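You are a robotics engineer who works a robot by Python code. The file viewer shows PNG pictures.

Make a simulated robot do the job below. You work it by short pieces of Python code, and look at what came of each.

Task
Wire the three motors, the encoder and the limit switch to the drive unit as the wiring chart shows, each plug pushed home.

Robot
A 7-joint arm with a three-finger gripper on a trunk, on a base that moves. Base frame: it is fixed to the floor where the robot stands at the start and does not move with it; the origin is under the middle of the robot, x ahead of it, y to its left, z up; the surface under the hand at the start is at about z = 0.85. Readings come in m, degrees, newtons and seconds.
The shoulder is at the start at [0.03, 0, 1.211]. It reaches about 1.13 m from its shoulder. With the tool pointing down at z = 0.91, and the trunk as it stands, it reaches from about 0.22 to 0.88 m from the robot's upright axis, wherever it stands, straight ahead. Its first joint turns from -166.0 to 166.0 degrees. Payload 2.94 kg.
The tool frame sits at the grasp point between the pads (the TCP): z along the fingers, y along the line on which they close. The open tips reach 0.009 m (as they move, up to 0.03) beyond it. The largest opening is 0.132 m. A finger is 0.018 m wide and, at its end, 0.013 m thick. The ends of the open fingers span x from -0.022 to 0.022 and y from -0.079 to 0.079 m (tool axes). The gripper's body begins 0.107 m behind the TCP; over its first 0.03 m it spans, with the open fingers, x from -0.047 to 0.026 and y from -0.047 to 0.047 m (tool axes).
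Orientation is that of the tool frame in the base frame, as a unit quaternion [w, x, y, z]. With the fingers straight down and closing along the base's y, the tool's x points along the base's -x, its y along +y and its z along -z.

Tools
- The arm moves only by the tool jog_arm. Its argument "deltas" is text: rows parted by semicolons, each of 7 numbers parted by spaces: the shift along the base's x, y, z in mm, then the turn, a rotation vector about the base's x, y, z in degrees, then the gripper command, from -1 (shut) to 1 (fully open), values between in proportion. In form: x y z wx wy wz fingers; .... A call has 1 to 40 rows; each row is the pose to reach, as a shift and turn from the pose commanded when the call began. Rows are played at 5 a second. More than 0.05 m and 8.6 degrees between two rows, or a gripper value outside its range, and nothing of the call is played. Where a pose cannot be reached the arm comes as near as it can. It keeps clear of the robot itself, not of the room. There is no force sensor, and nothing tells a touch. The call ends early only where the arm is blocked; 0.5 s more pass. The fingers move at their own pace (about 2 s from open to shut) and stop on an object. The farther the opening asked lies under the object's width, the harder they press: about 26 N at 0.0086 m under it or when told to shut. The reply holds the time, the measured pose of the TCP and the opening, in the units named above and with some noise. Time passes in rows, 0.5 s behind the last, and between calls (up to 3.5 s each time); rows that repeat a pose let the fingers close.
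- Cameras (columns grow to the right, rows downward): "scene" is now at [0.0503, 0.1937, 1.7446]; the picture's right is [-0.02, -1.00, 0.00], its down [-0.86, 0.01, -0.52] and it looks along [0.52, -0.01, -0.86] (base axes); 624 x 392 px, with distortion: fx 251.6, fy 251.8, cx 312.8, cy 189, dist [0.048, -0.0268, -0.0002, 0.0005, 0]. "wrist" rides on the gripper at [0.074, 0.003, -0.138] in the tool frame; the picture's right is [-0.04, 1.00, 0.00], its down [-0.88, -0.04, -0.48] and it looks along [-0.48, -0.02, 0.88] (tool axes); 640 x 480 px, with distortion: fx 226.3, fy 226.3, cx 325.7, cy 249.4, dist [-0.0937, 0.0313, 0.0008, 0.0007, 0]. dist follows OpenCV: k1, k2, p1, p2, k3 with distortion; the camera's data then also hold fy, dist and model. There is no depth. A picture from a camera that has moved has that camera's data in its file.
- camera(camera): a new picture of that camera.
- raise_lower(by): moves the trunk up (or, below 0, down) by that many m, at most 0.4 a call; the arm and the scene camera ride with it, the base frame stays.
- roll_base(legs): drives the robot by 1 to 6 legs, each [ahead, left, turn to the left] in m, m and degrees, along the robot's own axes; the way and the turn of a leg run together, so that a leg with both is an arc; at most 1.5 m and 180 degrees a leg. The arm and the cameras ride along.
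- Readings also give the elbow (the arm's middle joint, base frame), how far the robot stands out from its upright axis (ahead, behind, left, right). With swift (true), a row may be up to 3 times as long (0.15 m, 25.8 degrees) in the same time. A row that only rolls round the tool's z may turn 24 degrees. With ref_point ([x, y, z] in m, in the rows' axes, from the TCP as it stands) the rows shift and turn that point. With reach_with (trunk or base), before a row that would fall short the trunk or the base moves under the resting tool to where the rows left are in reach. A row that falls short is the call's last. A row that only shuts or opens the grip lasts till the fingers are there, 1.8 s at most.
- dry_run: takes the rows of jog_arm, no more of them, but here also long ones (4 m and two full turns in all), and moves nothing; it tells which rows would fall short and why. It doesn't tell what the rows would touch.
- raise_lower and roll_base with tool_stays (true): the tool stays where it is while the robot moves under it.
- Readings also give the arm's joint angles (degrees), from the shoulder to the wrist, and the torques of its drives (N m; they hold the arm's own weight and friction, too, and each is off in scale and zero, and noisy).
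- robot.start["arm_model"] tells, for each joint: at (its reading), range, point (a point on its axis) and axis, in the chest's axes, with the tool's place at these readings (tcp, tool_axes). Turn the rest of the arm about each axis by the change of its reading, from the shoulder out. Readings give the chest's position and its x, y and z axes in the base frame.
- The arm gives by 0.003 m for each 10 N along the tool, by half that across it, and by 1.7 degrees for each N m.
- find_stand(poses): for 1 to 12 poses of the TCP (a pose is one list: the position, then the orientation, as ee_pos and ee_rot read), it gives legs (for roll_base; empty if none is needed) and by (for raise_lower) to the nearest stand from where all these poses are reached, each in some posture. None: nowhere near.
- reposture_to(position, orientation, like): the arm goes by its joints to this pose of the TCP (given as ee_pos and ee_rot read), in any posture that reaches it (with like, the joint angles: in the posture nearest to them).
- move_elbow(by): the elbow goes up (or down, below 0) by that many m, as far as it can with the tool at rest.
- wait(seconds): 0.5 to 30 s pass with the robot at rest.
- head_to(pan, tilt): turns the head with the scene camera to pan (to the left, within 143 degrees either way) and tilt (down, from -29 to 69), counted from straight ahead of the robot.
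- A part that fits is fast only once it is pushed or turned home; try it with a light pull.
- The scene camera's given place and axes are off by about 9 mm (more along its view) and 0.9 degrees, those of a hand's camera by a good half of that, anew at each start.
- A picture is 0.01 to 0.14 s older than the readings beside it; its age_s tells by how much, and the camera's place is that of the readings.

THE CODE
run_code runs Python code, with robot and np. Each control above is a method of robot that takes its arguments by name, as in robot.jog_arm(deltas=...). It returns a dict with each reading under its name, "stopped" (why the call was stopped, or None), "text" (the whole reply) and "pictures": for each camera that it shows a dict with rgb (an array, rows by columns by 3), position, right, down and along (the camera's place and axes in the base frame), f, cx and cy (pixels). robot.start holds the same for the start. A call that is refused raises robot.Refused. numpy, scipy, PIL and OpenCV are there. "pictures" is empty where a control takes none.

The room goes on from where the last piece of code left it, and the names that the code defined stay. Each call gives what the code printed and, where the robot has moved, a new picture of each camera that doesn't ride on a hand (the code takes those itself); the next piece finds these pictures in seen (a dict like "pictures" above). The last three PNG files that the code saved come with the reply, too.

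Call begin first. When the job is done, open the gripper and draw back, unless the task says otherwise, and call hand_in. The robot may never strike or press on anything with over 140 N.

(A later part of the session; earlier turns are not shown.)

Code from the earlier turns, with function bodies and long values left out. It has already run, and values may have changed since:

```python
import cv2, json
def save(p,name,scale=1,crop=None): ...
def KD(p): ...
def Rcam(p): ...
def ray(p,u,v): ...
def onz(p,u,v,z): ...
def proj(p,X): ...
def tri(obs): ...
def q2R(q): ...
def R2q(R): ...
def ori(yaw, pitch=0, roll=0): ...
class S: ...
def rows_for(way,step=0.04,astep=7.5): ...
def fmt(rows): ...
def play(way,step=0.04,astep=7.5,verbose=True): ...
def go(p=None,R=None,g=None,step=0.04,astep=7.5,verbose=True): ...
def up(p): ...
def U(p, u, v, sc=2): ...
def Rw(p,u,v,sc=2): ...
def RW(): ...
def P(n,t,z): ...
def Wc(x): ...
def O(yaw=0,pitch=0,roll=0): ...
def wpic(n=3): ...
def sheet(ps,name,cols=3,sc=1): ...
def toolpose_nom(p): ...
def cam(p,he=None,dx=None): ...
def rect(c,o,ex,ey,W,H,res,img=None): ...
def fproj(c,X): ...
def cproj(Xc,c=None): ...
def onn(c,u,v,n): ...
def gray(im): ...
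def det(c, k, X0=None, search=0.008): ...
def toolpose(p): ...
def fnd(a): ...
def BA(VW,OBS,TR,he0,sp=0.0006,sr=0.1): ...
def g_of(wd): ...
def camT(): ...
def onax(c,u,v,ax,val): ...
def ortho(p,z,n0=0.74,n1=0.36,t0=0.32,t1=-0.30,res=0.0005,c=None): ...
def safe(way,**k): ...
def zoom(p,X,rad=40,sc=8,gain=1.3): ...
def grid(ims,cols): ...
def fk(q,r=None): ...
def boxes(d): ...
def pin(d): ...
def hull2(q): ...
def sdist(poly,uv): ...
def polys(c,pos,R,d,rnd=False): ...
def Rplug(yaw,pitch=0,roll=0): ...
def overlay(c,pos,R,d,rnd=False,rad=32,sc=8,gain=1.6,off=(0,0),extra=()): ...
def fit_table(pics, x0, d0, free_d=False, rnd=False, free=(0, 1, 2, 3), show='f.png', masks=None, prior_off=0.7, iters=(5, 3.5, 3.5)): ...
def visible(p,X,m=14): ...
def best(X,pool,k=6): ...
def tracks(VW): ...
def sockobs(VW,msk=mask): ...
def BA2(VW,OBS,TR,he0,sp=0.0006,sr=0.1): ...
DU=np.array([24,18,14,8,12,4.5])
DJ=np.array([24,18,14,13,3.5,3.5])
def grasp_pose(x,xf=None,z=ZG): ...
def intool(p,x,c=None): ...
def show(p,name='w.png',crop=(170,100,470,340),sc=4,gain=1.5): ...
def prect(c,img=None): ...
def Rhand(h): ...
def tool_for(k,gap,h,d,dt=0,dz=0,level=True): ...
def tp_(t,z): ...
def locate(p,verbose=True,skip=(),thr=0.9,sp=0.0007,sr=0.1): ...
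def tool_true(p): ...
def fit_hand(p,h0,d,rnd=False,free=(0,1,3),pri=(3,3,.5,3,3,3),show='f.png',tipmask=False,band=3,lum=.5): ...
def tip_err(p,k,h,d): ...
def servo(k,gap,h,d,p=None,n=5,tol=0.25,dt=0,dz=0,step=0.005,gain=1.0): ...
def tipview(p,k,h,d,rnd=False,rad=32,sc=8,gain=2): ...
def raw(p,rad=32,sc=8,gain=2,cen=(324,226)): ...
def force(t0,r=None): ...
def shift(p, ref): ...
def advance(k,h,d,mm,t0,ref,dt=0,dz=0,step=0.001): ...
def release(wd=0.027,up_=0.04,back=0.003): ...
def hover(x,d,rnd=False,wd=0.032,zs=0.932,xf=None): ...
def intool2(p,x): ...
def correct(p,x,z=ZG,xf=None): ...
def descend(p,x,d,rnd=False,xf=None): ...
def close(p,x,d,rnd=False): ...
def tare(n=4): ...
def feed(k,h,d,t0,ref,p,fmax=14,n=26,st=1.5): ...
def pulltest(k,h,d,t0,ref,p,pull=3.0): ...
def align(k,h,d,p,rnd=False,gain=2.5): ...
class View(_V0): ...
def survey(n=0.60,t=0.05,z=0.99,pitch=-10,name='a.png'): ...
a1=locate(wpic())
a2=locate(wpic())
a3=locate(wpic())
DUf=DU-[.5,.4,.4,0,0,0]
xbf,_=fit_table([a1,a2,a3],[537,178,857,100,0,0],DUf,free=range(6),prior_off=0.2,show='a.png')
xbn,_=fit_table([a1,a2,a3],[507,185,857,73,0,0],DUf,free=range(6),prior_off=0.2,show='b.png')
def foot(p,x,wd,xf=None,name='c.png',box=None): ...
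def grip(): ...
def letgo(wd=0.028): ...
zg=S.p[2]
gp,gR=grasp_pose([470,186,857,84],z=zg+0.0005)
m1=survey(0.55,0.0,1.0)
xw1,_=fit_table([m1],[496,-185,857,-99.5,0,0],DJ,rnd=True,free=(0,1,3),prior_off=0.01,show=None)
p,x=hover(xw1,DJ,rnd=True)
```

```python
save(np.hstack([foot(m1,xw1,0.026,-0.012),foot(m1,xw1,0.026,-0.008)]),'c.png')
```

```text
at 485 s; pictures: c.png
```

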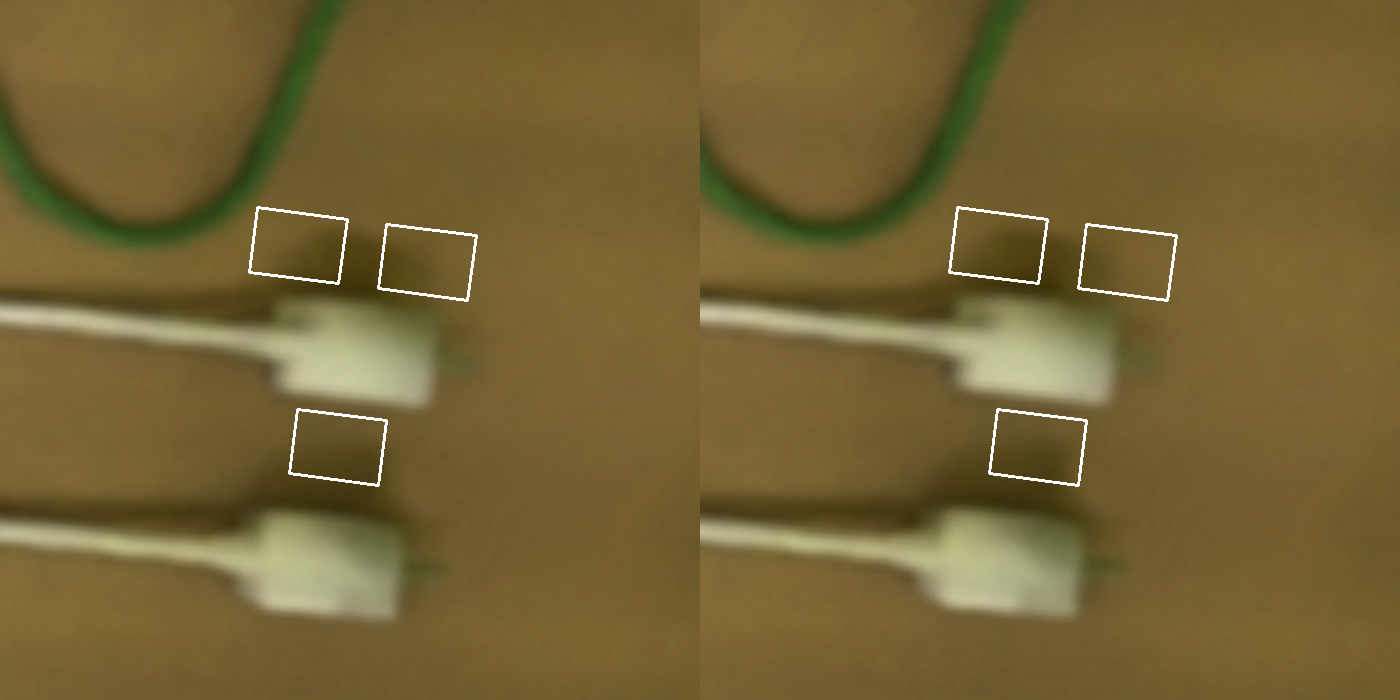

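```python
play([(S.p,S.R,g_of(0.026))]); robot.wait(seconds=.5)
p,x=descend(p,x,DJ,rnd=True,xf=-0.010); q=grip(); zg=S.p[2]
safe([(S.p+[0,0,0.02],S.R,-1,0.006),(P(0.515,-0.15,0.955),O(-88),-1,0.012),(P(0.57,-0.115,0.97),O(-60),-1,0.012),(P(0.625,-0.05,0.97),O(-28),-1,0.012),(P(0.64,0.03,0.965),O(3),-1,0.012)],astep=5)
p=wpic(); save(up(p),'a.png',2)
```

```text
t 486.1 pos [0.5241, -0.0267, 0.9021] err mm [ 0.  -2.3  0.3] rot err [-0.14 -0.33  0.13] w 0.026
t 488.2 pos [0.527, -0.0382, 0.8805] err mm [ 1.1 -2.7 -0.6] rot err [-0.24 -0.33  0.22] w 0.026
  q [4.4, 22.8, 31.9, 102.4, -0.2, 22.2, 77.6] elbow [ 0.3064 -0.1061  1.5201]
no landmarks
pose [ 495.22 -185.54  857.    -96.63    0.      0.  ] dims [24.  18.  14.  13.   3.5  3.5] rms 0.96 off [[-0.0, 0.0]]
(array([-9.08, -1.57, 23.76]), array([ 0.35,  0.13, -0.55])) 0.026 [ 0.4978 -0.1767  0.8807] F [-0.2 -0.4  0.7]
no landmarks
pose [ 495.57 -185.03  857.    -96.44    0.      0.  ] dims [24.  18.  14.  13.   3.5  3.5] rms 1.1 off [[-0.0, -0.0]]
(array([-9.76, -0.39, 25.25]), array([-0.21,  0.05, -0.7 ])) 0.026 [ 0.4973 -0.1754  0.8822] F [-0.3 -0.7 -0.1]
w 0.0179
t 498.8 pos [0.6106, 0.1947, 0.9637] err mm [ 1.4 -3.8 -1.3] rot err [ 0.23  0.04 -0.06] w 0.0179
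  q [-18.5, 27.6, 23.4, 88.2, 0.4, 40.4, -0.1] elbow [0.3352 0.0089 1.5251]
at 499 s; pictures: scene, f.png, w.png, a.png
```

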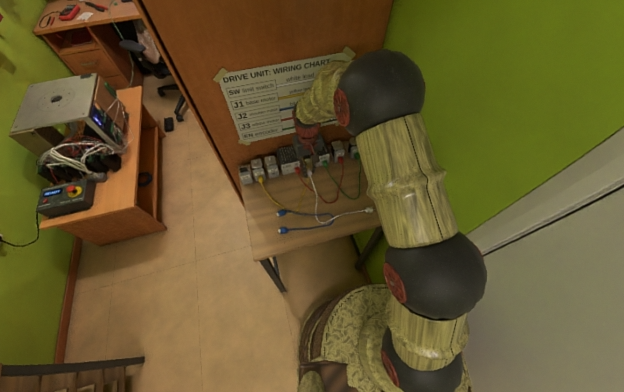

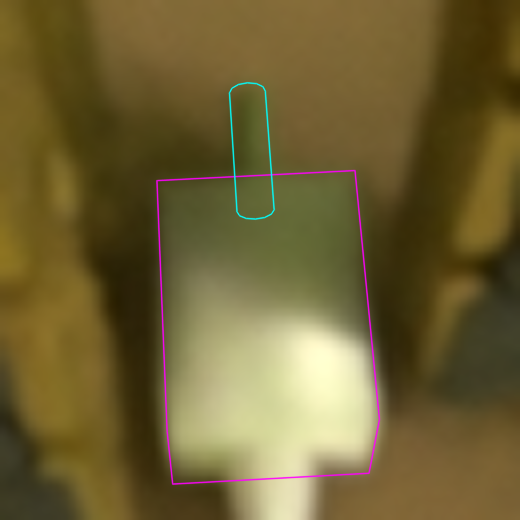

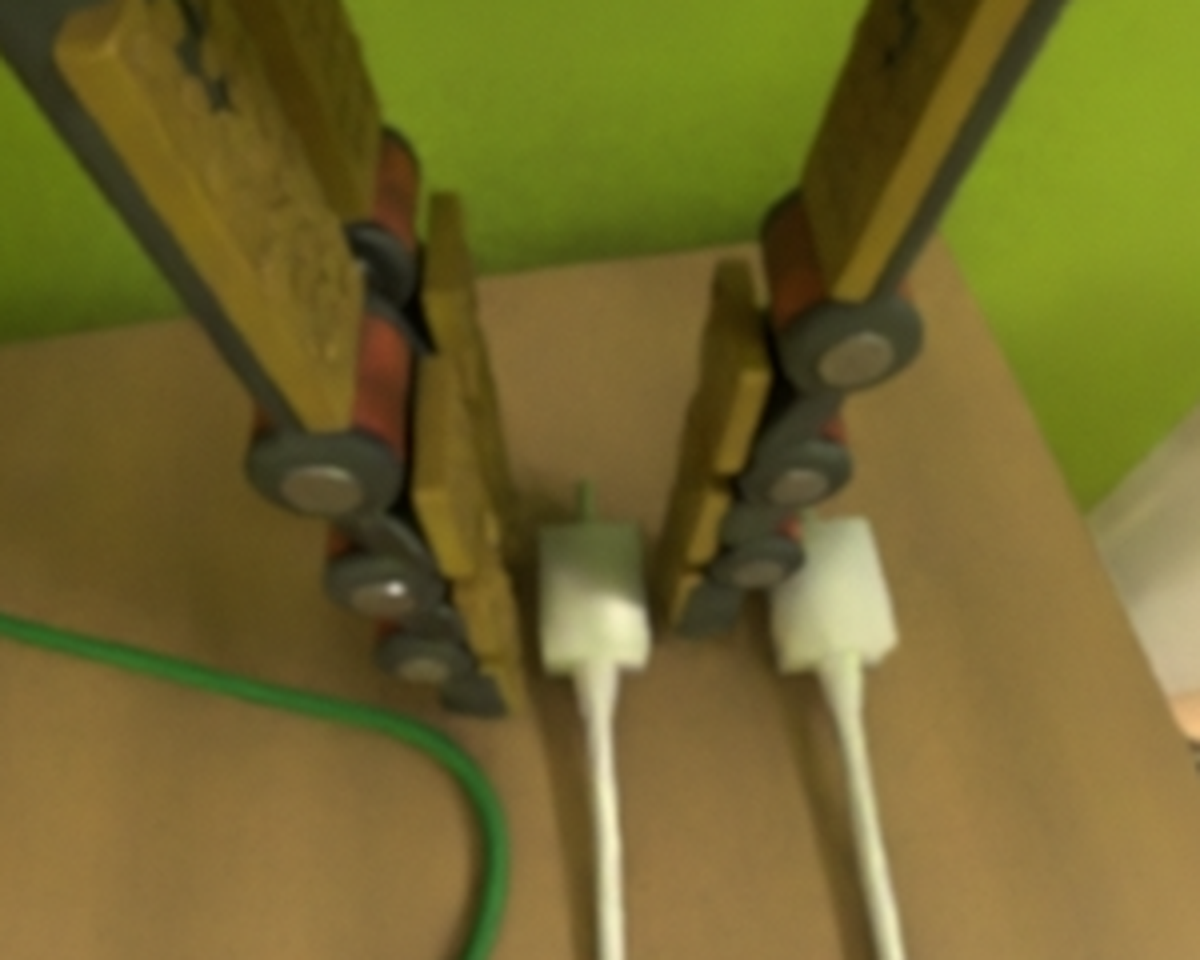

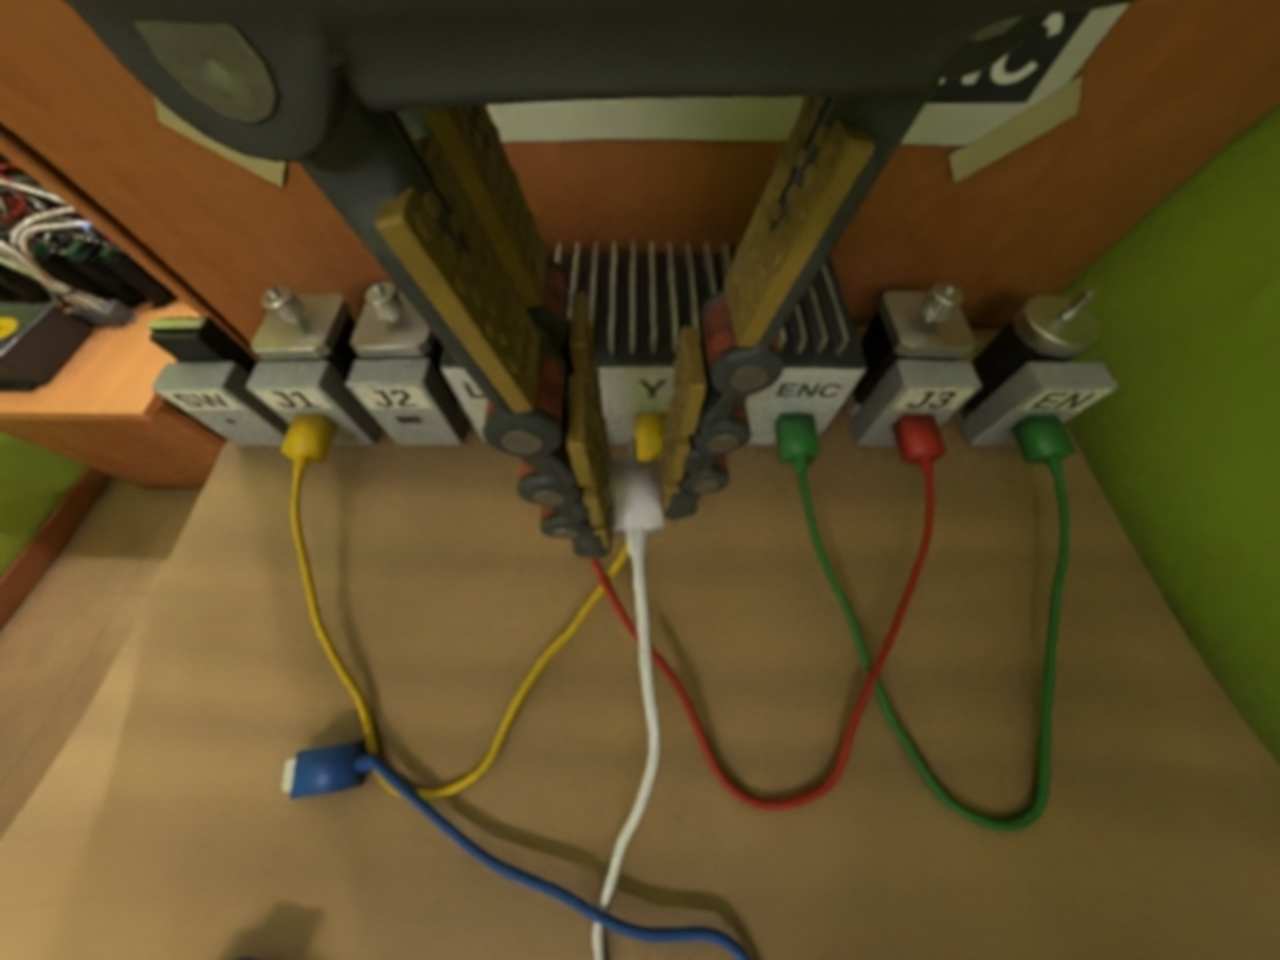

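```python
gp,gR=grasp_pose([660,140,857,30],xf=-0.010,z=zg+0.0006)
safe([(gp+[0,0,0.05],gR,-1,0.012),(gp+[0,0,0.01],gR,-1,0.008)],astep=5); p=locate(wpic()); tp,tR=tool_true(p); t0=tare(2)
tgt=gp.copy(); tgt[2]=0.8826
safe([(S.p+tgt-tp,S.R,-1,0.003)]); p=locate(wpic()); print(Wc(tool_true(p)[0]),force(t0))
letgo(0.03)
m1=survey(0.60,0.07,1.0)
```

```text
t 502.9 pos [0.5931, 0.3007, 0.8928] err mm [ 1.  -2.3  0. ] rot err [ 0.3  -0.12  0.18] w 0.0179
  q [-27.9, 36.8, 24.7, 81.9, 0.3, 35.9, -17.9] elbow [0.3713 0.0685 1.4724]
  loc n=7 rms 0.21 dx [-0.   -0.67  0.19] [ 0.04 -0.02  0.07] 
t 505.6 pos [0.5929, 0.3039, 0.883] err mm [ 1.4 -2.  -0.2] rot err [ 0.3  -0.12  0.18] w 0.0179
  q [-28.2, 37.8, 24.9, 81.3, 0.3, 35.4, -17.5] elbow [0.3765 0.0687 1.4673]
  loc n=5 rms 0.25 dx [-0.54 -0.22  0.09] [ 0.04 -0.01  0.07] 
[0.6512 0.1358 0.8833] [-0.1  0.3 -0.2]
t 509.5 pos [0.5914, 0.3037, 0.9333] err mm [-0.1 -2.2  0.1] rot err [ 0.3  -0.12  0.18] w 0.0299
  q [-28.4, 33.5, 23.6, 83.0, 0.3, 39.3, -17.4] elbow [0.3556 0.0663 1.498 ]
t 511.1 pos [0.561, 0.2236, 0.9999] err mm [ 1.  -2.9 -0.1] rot err [ 0.2  -0.01  0.08] w 0.1186
  q [-22.3, 27.4, 21.7, 87.3, 1.7, 53.1, 5.7] elbow [0.3236 0.0303 1.5354]
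  loc n=12 rms 0.11 dx [ 0.29  0.15 -0.33] [0.05 0.01 0.01]
at 513 s; pictures: scene, a.png
```

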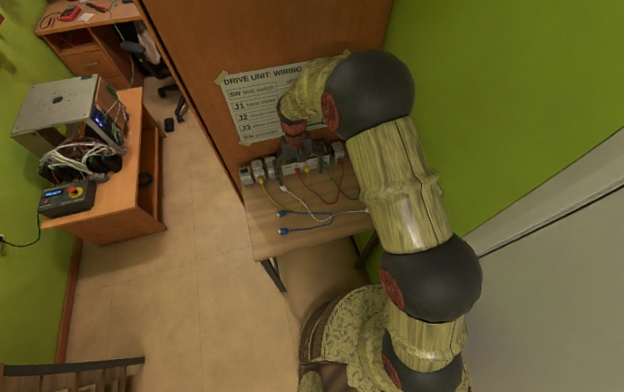

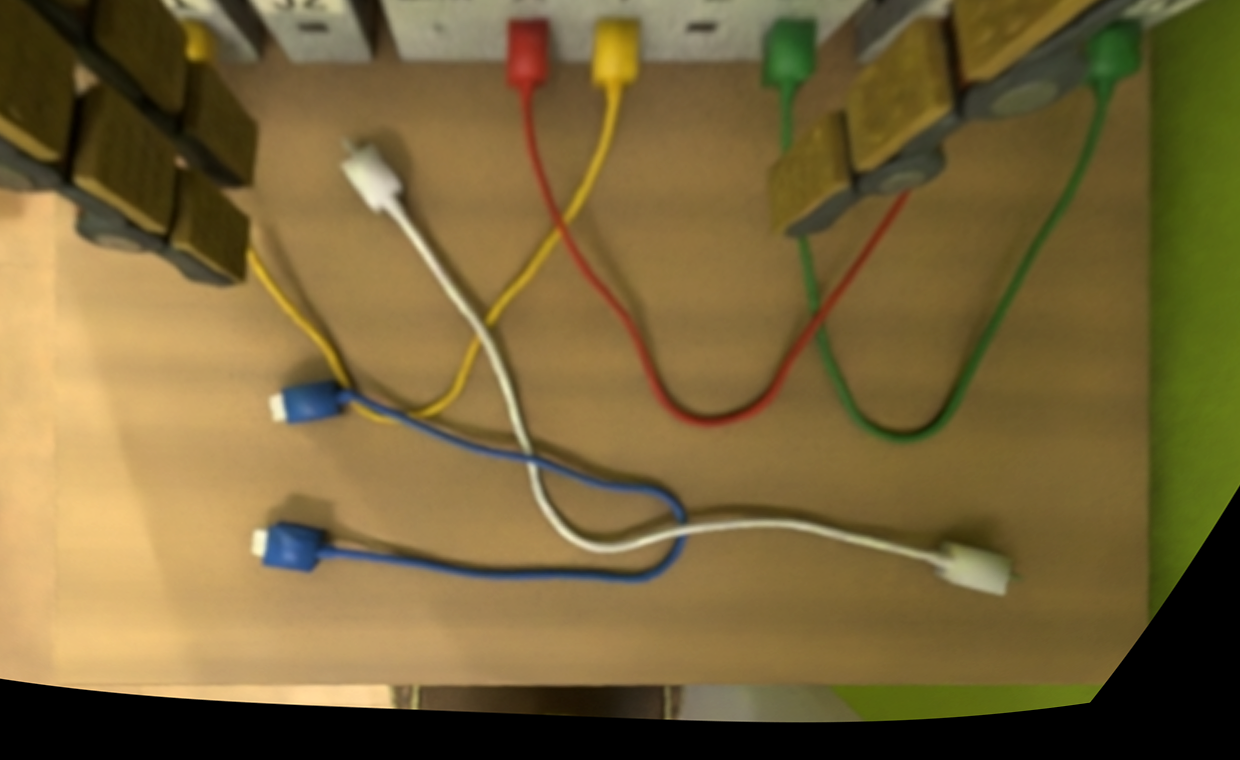

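```python
xbf,_=fit_table([m1],xbf,DUf,free=(0,1,3),prior_off=0.01,show=None)
safe([(P(0.54,0.15,0.95),O(50,0),g_of(0.025))]); robot.wait(seconds=2)
p,x=hover(xbf,DU,wd=0.025,xf=-0.008)
save(np.hstack([foot(m1,xbf,0.025,-0.010),foot(m1,xbf,0.025,-0.007)]),'c.png')
```

```text
pose [537.43 175.59 857.   101.5    0.     0.  ] dims [23.5 17.6 13.6  8.  12.   4.5] rms 1.27 off [[-0.0, -0.0]]
t 515.1 pos [0.4802, 0.2858, 0.9494] err mm [-0.8 -1.9 -0.6] rot err [ 0.07  0.32 -0.02] w 0.025
  q [-32.2, 20.0, 29.3, 98.5, 0.4, 32.2, -33.6] elbow [0.2909 0.0701 1.548 ]
t 518.9 pos [0.4757, 0.3018, 0.9317] err mm [ 0.6 -2.6 -0.3] rot err [-0.1   0.06  0.21] w 0.025
  q [-34.1, 21.7, 30.3, 97.1, -0.1, 30.7, -82.9] elbow [0.2984 0.0827 1.534 ]
t 520.6 pos [0.4748, 0.3012, 0.9007] err mm [-0.3 -3.2 -1.1] rot err [-0.1   0.06  0.05] w 0.025
  q [-34.1, 24.3, 31.6, 96.0, -0.1, 27.9, -82.8] elbow [0.3138 0.0879 1.5191]
  loc n=7 rms 0.19 dx [ 0.76 -0.68  0.33] [-0.04 -0.06 -0.01] 
pose [537.26 175.65 857.    99.67   0.     0.  ] dims [24.  18.  14.   8.  12.   4.5] rms 1.0 off [[0.0, 0.0]]
(array([-11.09,  -2.37,  44.49]), array([ 0.08, -0.17,  1.94])) 0.025 [0.5372 0.1645 0.9015]
at 521 s; pictures: scene, f.png, w.png, c.png
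```

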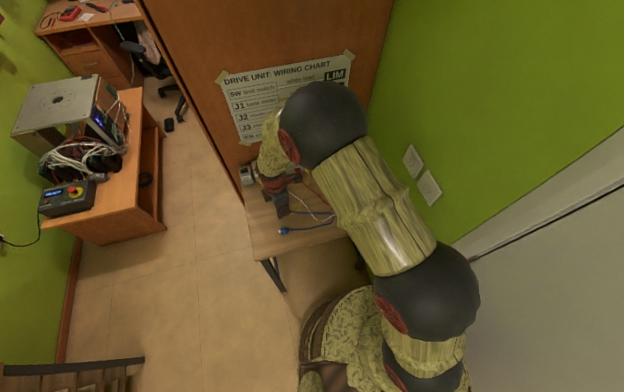

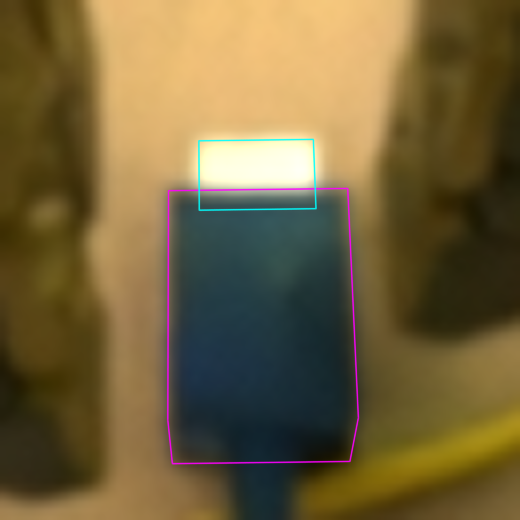

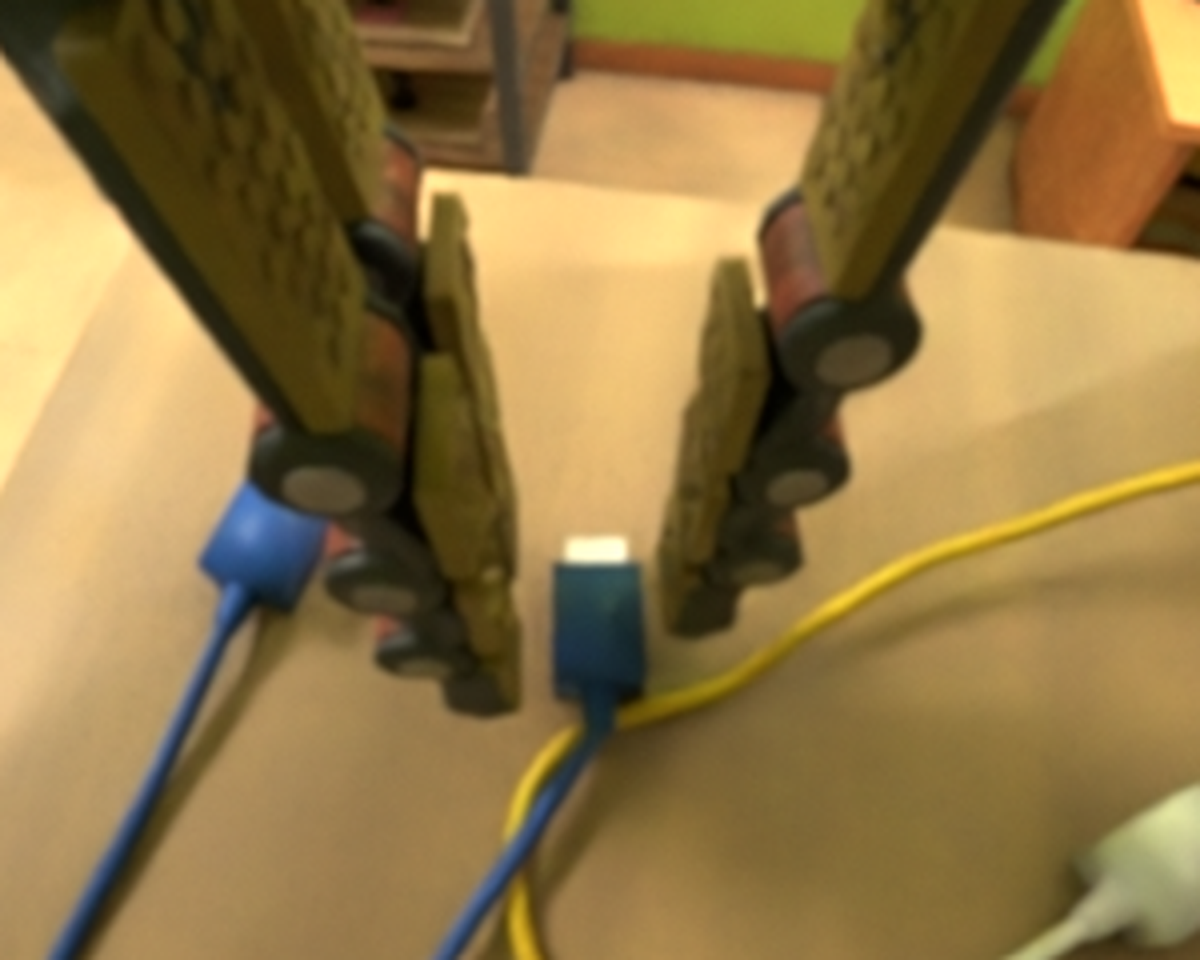

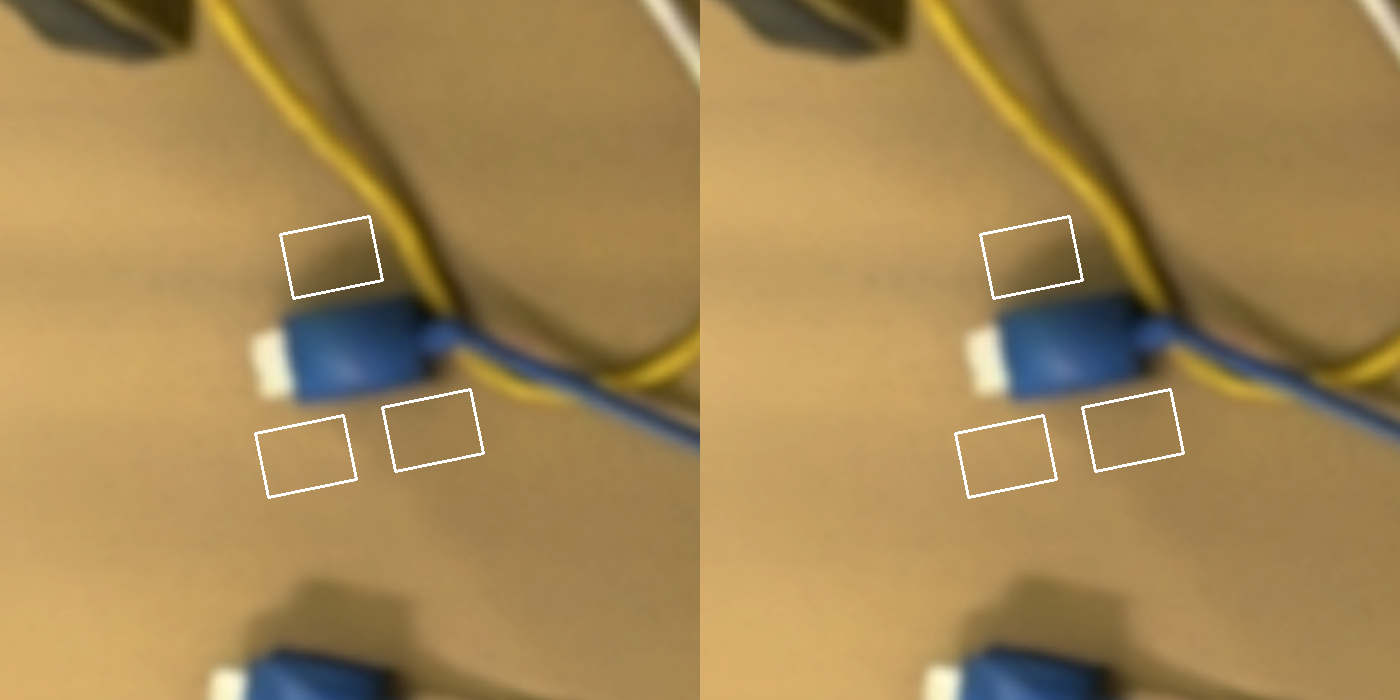

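```python
p,x=descend(p,x,DU,xf=-0.008); q=grip(); zg=S.p[2]
gp,gR=grasp_pose([662,-22,857,0],xf=-0.008,z=zg+0.0006)
safe([(S.p+[0,0,0.02],S.R,-1,0.006),(P(0.545,0.15,0.955),O(80),-1,0.012),(P(0.60,0.095,0.965),O(48),-1,0.012),(P(0.635,0.025,0.965),O(18),-1,0.012),(gp+[0,0,0.06],gR,-1,0.012)],astep=5)
p=wpic(); save(up(p),'a.png',2)
```

```text
t 522.3 pos [0.4756, 0.306, 0.8819] err mm [ 0.3 -1.9 -0.2] rot err [ 0.19  0.17 -0.02] w 0.025
  q [-34.2, 26.3, 32.4, 94.8, 0.8, 26.1, -81.4] elbow [0.3236 0.0926 1.5045]
  loc n=4 rms 0.13 dx [ 0.39 -0.67  0.06] [ 0.   -0.01 -0.04] 
pose [537.27 176.34 857.   100.05   0.     0.  ] dims [24.  18.  14.   8.  12.   4.5] rms 1.3 off [[-0.0, 0.0]]
(array([-6.97,  0.1 , 24.86]), array([-0.01,  0.32, -0.57])) 0.025 [0.5385 0.1693 0.8818] F [-0.8  0.8  0.4]
  loc n=4 rms 0.10 dx [ 0.15 -0.24  0.3 ] [ 0.01 -0.02 -0.01] 
pose [537.08 175.85 857.   101.4    0.     0.  ] dims [24.  18.  14.   8.  12.   4.5] rms 1.11 off [[0.0, 0.0]]
(array([-8.05, -0.51, 24.99]), array([ 0.25, -0.11, -1.34])) 0.025 [0.5381 0.1679 0.882 ] F [-0.6  1.1  0.1]
w 0.0179
t 532.2 pos [0.6367, 0.1495, 0.9431] err mm [ 0.3 -2.8  0.4] rot err [ 0.36 -0.07  0.15] w 0.0179
  q [-13.7, 30.3, 25.7, 84.2, 0.4, 39.2, -2.1] elbow [ 0.349  -0.0207  1.5081]
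at 533 s; pictures: scene, f.png, w.png, a.png
```

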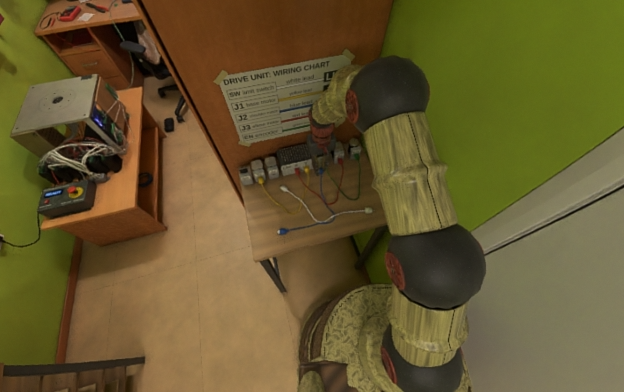

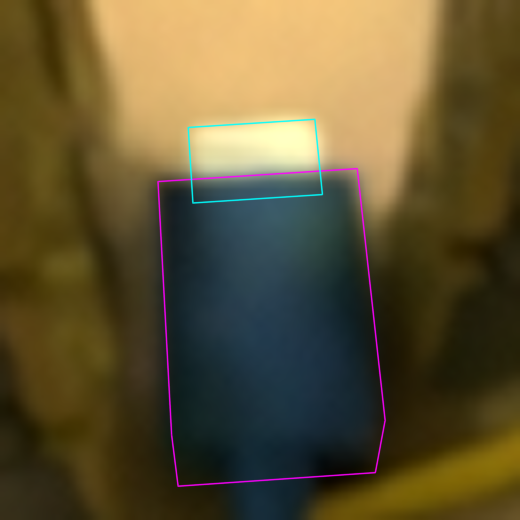

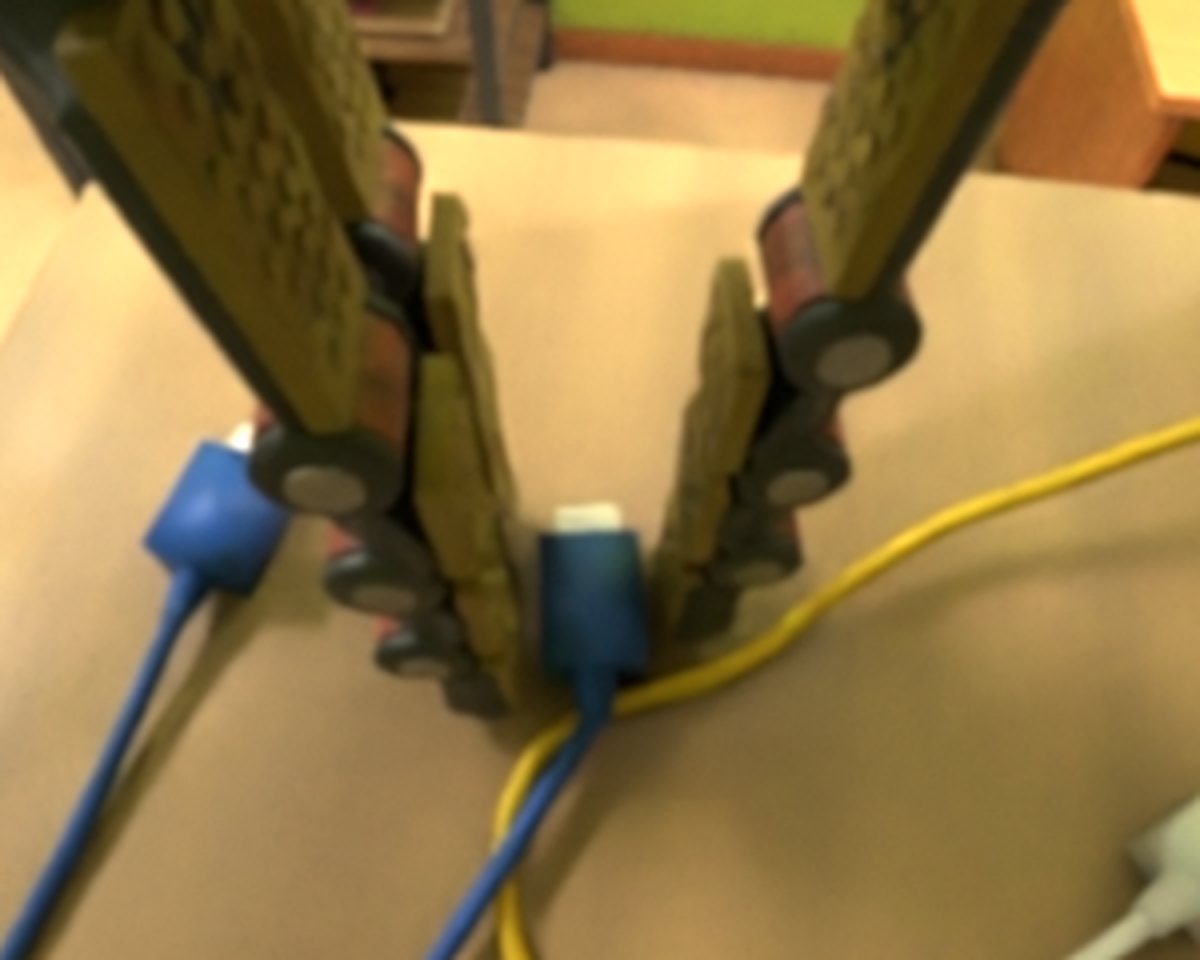

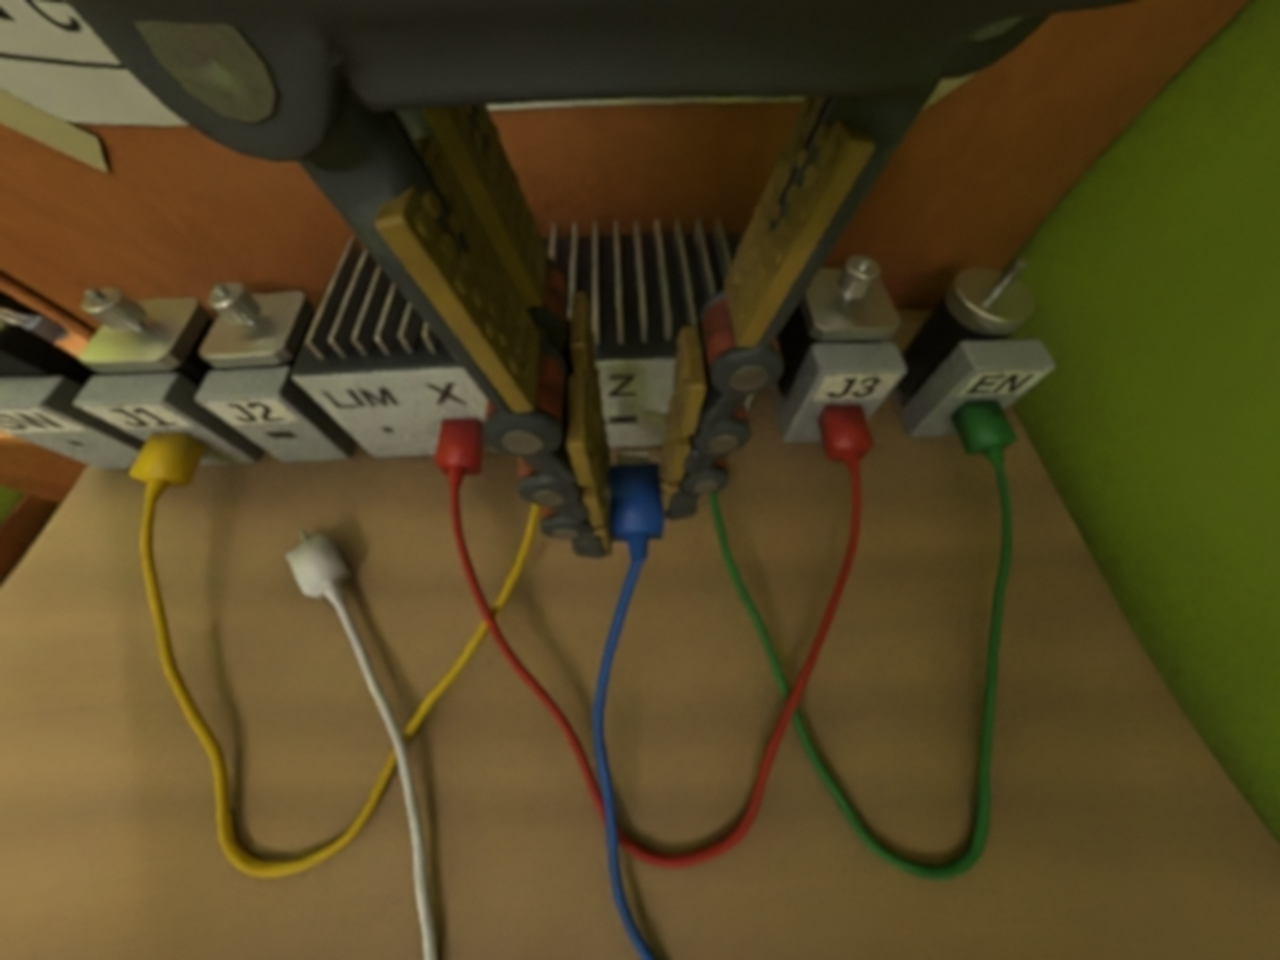

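```python
gp,gR=grasp_pose([656,-24,857,0],xf=-0.008,z=zg+0.0006)
safe([(gp+[0,0,0.01],gR,-1,0.008)],astep=5); p=locate(wpic()); tp,tR=tool_true(p); t0=tare(2)
tgt=gp.copy(); tgt[2]=0.8824
safe([(S.p+tgt-tp,S.R,-1,0.003)]); p=locate(wpic()); print(Wc(tool_true(p)[0]),force(t0))
play([(S.p,S.R,g_of(0.028))],verbose=False); robot.wait(seconds=1); safe([(S.p+[0,0,0.02],S.R,S.g,0.005),(S.p+P(-0.014,0,0.02),S.R,S.g,0.005)])
p=locate(wpic()); show(p)
def fit_search(p,x0,d,rnd=False,rng=(-6,-3,0,3,6,9)):
    best_=None; c=p['cam']
    for o in rng:
        R=Rplug(*x0[3:]); pos=P(*np.array(x0[:3])/1e3)+R.apply([o/1e3,0,0]); xx=np.r_[Wc(pos)*1e3,x0[3:]]
        x,_=fit_table([p],xx,d,rnd=rnd,free=(0,1,3),prior_off=0.01,show=None,iters=(3.5,))
x,_=fit_table([p],[656,-24,857,0,0,0],DU,free=(0,1,3),prior_off=0.01,show='f.png'); print(intool2(p,x))
```

```text
t 534.4 pos [0.632, 0.1456, 0.8924] err mm [ 0.9 -3.2 -0.3] rot err [0.34 0.05 0.15] w 0.0179
  q [-13.5, 33.9, 27.8, 83.2, 0.5, 34.6, -2.5] elbow [ 0.3738 -0.0199  1.4784]
  loc n=15 rms 0.22 dx [ 0.6  -0.19 -0.16] [-0.16  0.02  0.01] 
t 537.0 pos [0.6288, 0.1504, 0.8828] err mm [-0.8 -1.  -0.2] rot err [ 0.36 -0.07  0.15] w 0.0179
  q [-13.8, 34.4, 28.2, 83.2, 0.4, 33.7, -2.1] elbow [ 0.3718 -0.0171  1.4759]
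  loc n=15 rms 0.11 dx [ 0.75 -0.63 -0.26] [-0.04  0.    0.05] 
[ 0.6467 -0.0231  0.8826] [-0.1  0.8  0.7]
t 541.1 pos [0.6169, 0.1449, 0.9028] err mm [ 0.8 -2.8 -0.2] rot err [ 0.24 -0.08  0.15] w 0.0281
  q [-13.8, 31.1, 28.6, 85.9, 0.4, 34.0, -2.1] elbow [ 0.3583 -0.0165  1.4934]
  loc n=19 rms 0.13 dx [ 0.19  0.06 -0.95] [-0.1   0.03  0.06] 
pose [654.6  -23.94 857.    -6.43   0.     0.  ] dims [24.  18.  14.   8.  12.   4.5] rms 0.62 off [[0.0, 0.0]]
(array([-21.17,  -1.54,  45.45]), array([0.16, 0.02, 6.66]))
at 542 s; pictures: scene, w.png, f.png
```

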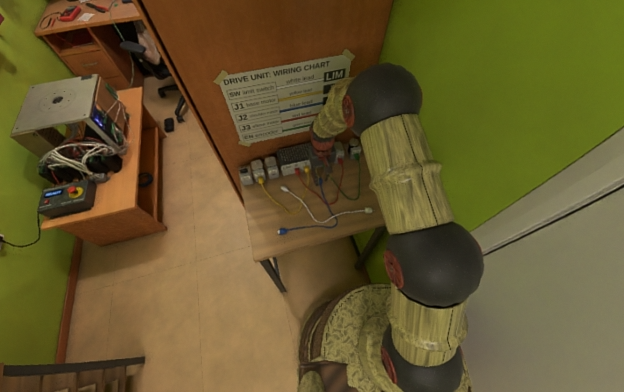

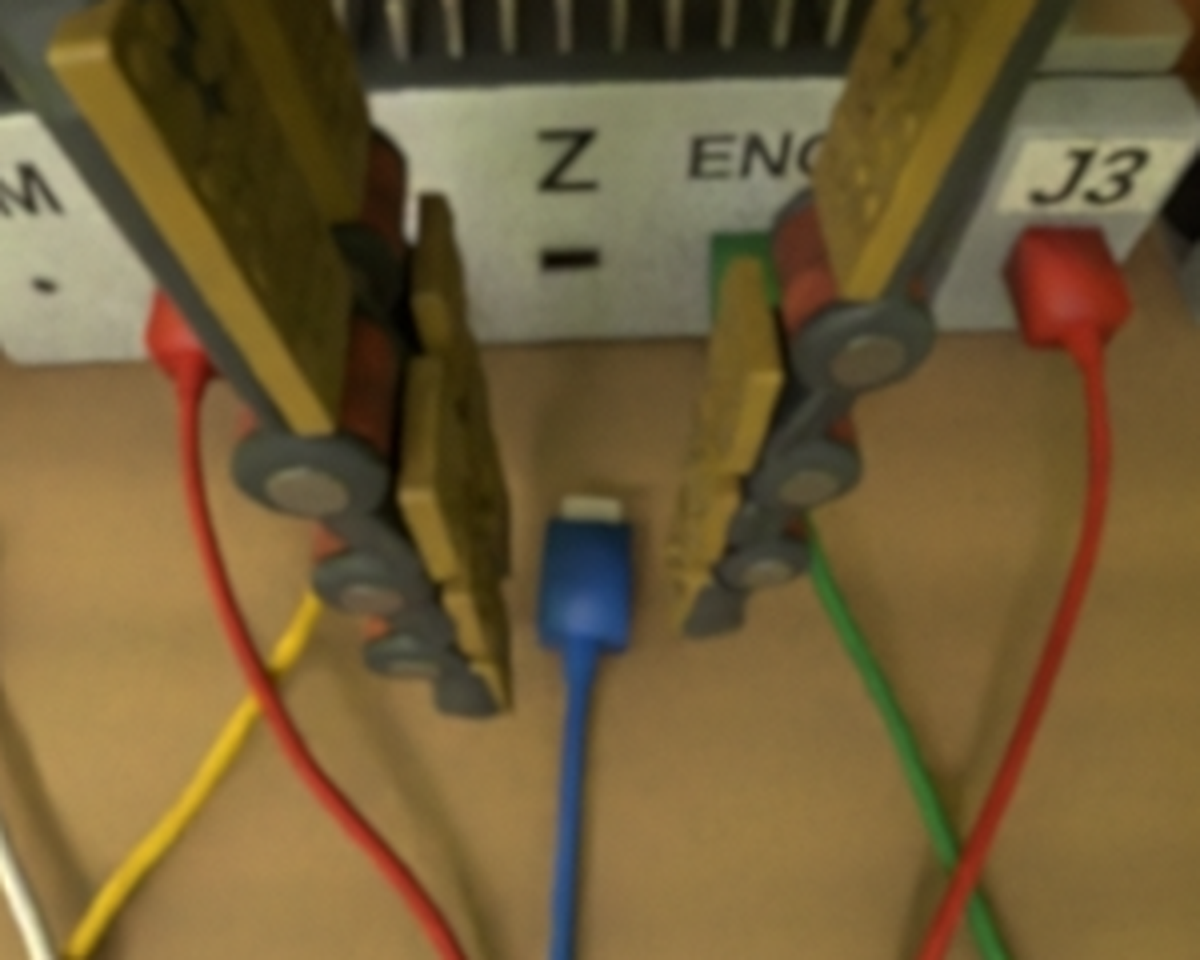

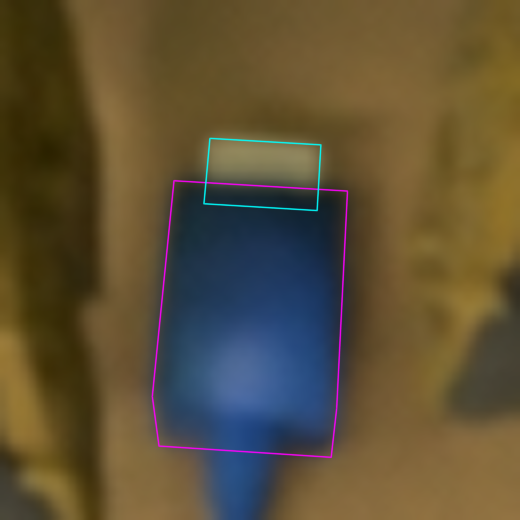

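```python
p,x=descend(p,x,DU); q,h=close(p,x,DU); pg=q
assert 0.017<q['w']<0.0195
tp,tR=tool_for('Z',20,h,DU); print(Wc(tp))
safe([(S.p+[0,0,0.024],S.R,-1,0.006),(tp+P(0,0.0015,0),tR,-1,0.006)],astep=4)
p=locate(wpic(),2); h2=fit_hand(p,h,DU,free=(0,),show='c.png'); print(tip_err(p,'Z',h,DU)); show(p)
```

```text
t 542.7 pos [0.6141, 0.1474, 0.8828] err mm [ 0.8 -1.3  0.4] rot err [0.15 0.11 0.13] w 0.0281
  q [-14.0, 32.6, 29.3, 85.4, 0.1, 32.5, 5.2] elbow [ 0.3645 -0.0121  1.478 ]
  loc n=12 rms 0.11 dx [-0.02 -0.4  -0.2 ] [ 0.    0.   -0.03] 
pose [654.8  -23.98 857.    -6.59   0.     0.  ] dims [24.  18.  14.   8.  12.   4.5] rms 0.81 off [[-0.0, 0.0]]
(array([-24.68,   0.13,  25.2 ]), array([ 0.01, -0.1 , -0.07])) 0.0281 [ 0.6303 -0.0213  0.8822] F [-0.2 -0.7 -1.2]
  loc n=12 rms 0.11 dx [-0.09  0.12 -0.46] [-0.01  0.01 -0.01] 
pose [654.67 -23.93 857.    -6.97   0.     0.  ] dims [24.  18.  14.   8.  12.   4.5] rms 0.7 off [[-0.0, -0.0]]
(array([-23.4 ,   0.43,  24.79]), array([ 0.01, -0.14,  0.31])) 0.0281 [ 0.6314 -0.0217  0.8818] F [-0.1 -0.4 -1. ]
  loc n=11 rms 0.10 dx [ 0.73 -0.35 -0.16] [-0.05  0.    0.05] 
pose [654.87 -23.96 857.    -6.19   0.     0.  ] dims [24.  18.  14.   8.  12.   4.5] rms 0.77 off [[-0.0, 0.0]]
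(array([-24.25,  -0.46,  25.07]), array([-0.1 ,  0.29, -0.46])) 0.0281 [ 0.6307 -0.0206  0.882 ] F [-0.5 -0.4 -1. ]
zs [np.float64(25.07), np.float64(24.18), np.float64(24.56), np.float64(24.76)] w 0.0177 cmd z 0.881909895247138
  hand [-24.17  -0.3   24.64   0.     0.     0.  ] rms 1.05
[ 0.6601 -0.0219  0.9047]
t 552.2 pos [0.6419, 0.1528, 0.9062] err mm [-0.1 -2.4  1.5] rot err [ 0.36 -0.07  0.04] w 0.0177
  q [-13.8, 33.8, 26.9, 81.9, 0.6, 36.7, -2.0] elbow [ 0.3722 -0.0177  1.483 ]
  loc n=16 rms 0.11 dx [ 1.06 -0.81  0.34] [-0.04 -0.01 -0.04] J2s J2l J2ll J2lr LIMs LIMl LIMll LIMlr Xl Zs J3l J3ll J3lr ENl ENll ENlr
  hand [-24.37  -0.3   24.64   0.     0.     0.  ] rms 1.45
(array([-19.5443,  -1.0637,   0.8856]), array([-0.0373,  0.2274,  0.2896]))
at 553 s; pictures: scene, f.png, c.png, w.png
```

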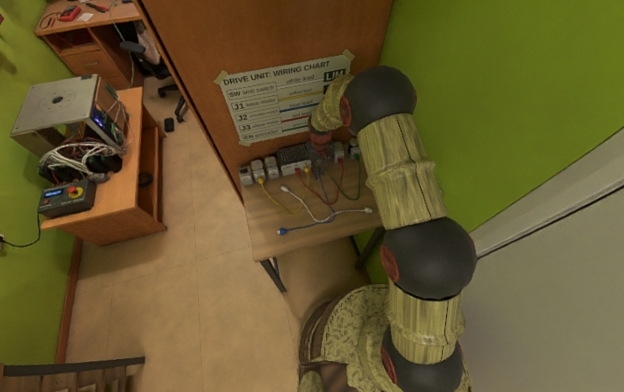

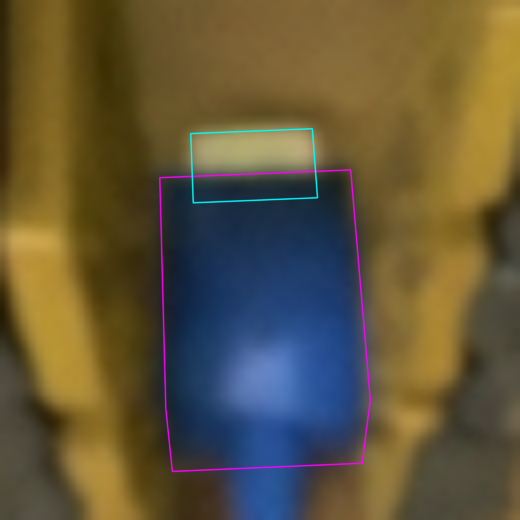

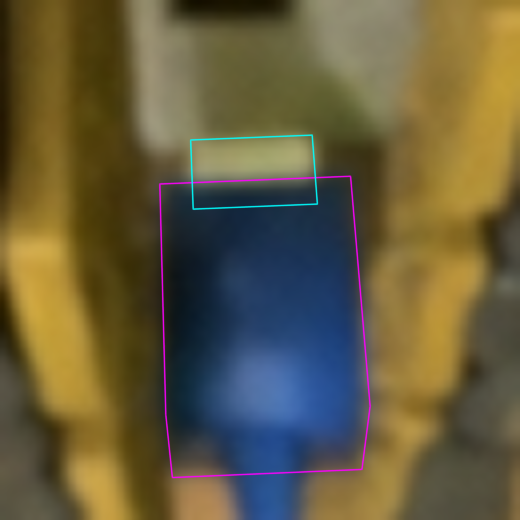

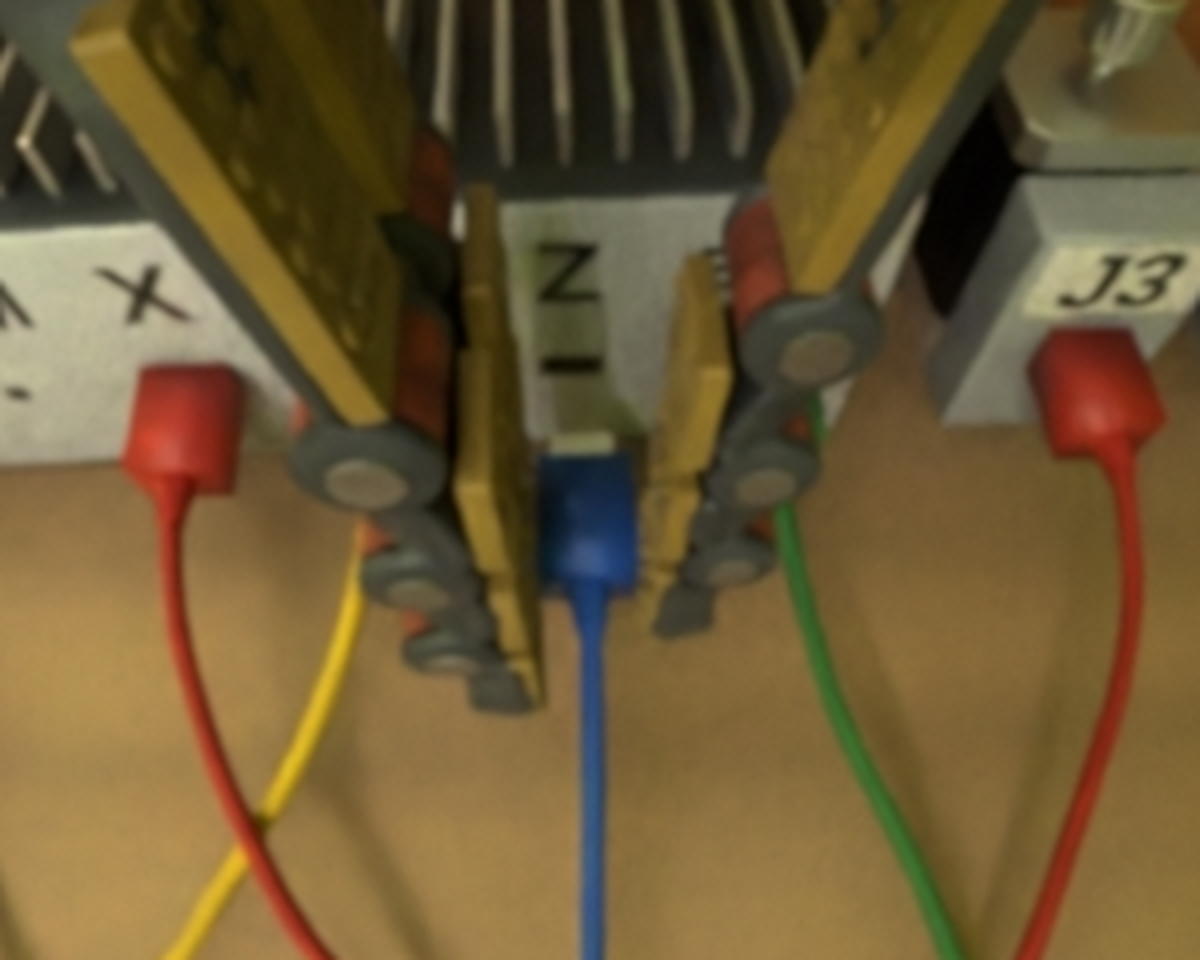

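```python
h[0]=-24.25
p,t0=align('Z',h,DU,p,gain=1.8); ref=p
p,ok=feed('Z',h,DU,t0,ref,p,st=1.2)
```

```text
tip [-19.47  -1.06   0.89] ang [-0.04  0.23  0.29] tq [1.05, -42.56, -23.2, -8.68, 0.1, -0.07, 0.08]
  tip [-7.71 -0.55  0.12] ang [-0.01  0.29  0.32] tq [1.06, -42.72, -23.49, -9.27, 0.28, 0.02, 0.1]
  tip [-7.71 -0.55  0.12] ang [-0.01  0.29  0.32] tq [1.06, -42.72, -23.49, -9.27, 0.28, 0.02, 0.1]
  tip [-5.01 -0.19 -1.05] ang [-0.02  0.27  0.3 ] tq [0.74, -42.27, -23.23, -8.95, 0.12, -0.12, -0.09]
  tip [-4.07 -0.45  0.03] ang [-0.04  0.26  0.29] tq [1.51, -42.82, -23.23, -8.96, 0.21, -0.08, -0.06]
  tip [-2.87  0.16  0.1 ] ang [-0.03  0.26  0.28] tq [0.74, -42.71, -23.42, -9.82, 0.22, -0.04, -0.03]
  adv 1.2 tip [-1.54  1.09  0.25] ang [-0.01  0.24  0.31] F [ 0.3  0.5 -0.1] slip px -0.09 w 0.0177 cmd [678.2 -18.5 904.5]
  adv 1.2 tip [-0.51  0.78  0.05] ang [-0.02  0.2   0.31] F [-0.1 -0.4  1.4] slip px -0.05 w 0.0177 cmd [679.4 -19.2 904.5]
  adv 1.2 tip [0.18 0.54 0.04] ang [-0.02  0.15  0.28] F [ 0.8 -0.3  0.8] slip px -0.14 w 0.0177 cmd [680.6 -19.2 904.5]
  adv 1.2 tip [0.81 0.33 0.02] ang [-0.02  0.13  0.29] F [ 1.8 -0.5  1.5] slip px -0.15 w 0.0177 cmd [681.8 -19.2 904.5]
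  adv 1.2 tip [ 1.76 -0.08  0.04] ang [0.04 0.09 0.34] F [ 3.4 -0.9  1.4] slip px -0.26 w 0.0177 cmd [683.  -19.2 904.5]
  adv 1.2 tip [ 2.18  0.04 -0.02] ang [-0.08  0.01  0.23] F [5.  0.4 0.4] slip px -0.21 w 0.0177 cmd [684.2 -19.2 904.5]
  adv 1.2 tip [ 3.06  0.11 -0.05] ang [-0.07 -0.07  0.22] F [ 5.9 -0.3 -0.5] slip px -0.28 w 0.0177 cmd [685.4 -19.2 904.5]
  adv 1.2 tip [ 3.51  0.07 -0.04] ang [-0.04 -0.25  0.06] F [ 7.8 -0.  -0.8] slip px -0.5 w 0.0177 cmd [686.6 -19.2 904.5]
  adv 1.2 tip [ 4.18  0.14 -0.12] ang [-0.11 -0.28  0.03] F [ 8.5  0.  -1.3] slip px -0.96 w 0.0177 cmd [687.8 -19.2 904.5]
  adv 1.2 tip [ 6.48 -0.02 -0.07] ang [ 0.05 -0.24  0.18] F [ 6.  -0.5 -0.6] slip px -1.27 w 0.0177 cmd [689.  -19.2 904.5]
  adv 1.2 tip [ 7.33 -0.01 -0.12] ang [ 0.03 -0.29  0.18] F [ 7.  -1.3 -1.7] slip px -1.12 w 0.0177 cmd [690.2 -19.2 904.5]
  adv 1.2 tip [ 7.99  0.09 -0.17] ang [ 0.03 -0.33  0.12] F [ 8.7 -1.5 -1. ] slip px -0.88 w 0.0177 cmd [691.4 -19.2 904.5]
  adv 1.2 tip [ 8.11  0.08 -0.34] ang [ 0.12 -0.46  0.16] F [10.9 -1.3 -0.3] slip px -0.76 w 0.0177 cmd [692.6 -19.2 904.5]
  adv 1.2 tip [ 8.25  0.11 -0.74] ang [ 0.09 -0.72  0.08] F [13.2 -0.1 -0.3] slip px -0.81 w 0.0177 cmd [693.8 -19.2 904.5]
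  adv 1.2 tip [ 8.32 -0.   -0.96] ang [ 0.15 -0.94  0.13] F [15.4 -0.5 -0.8] slip px -0.75 w 0.0177 cmd [695.  -19.2 904.5]
at 575 s; pictures: scene, b.png, a.png
```

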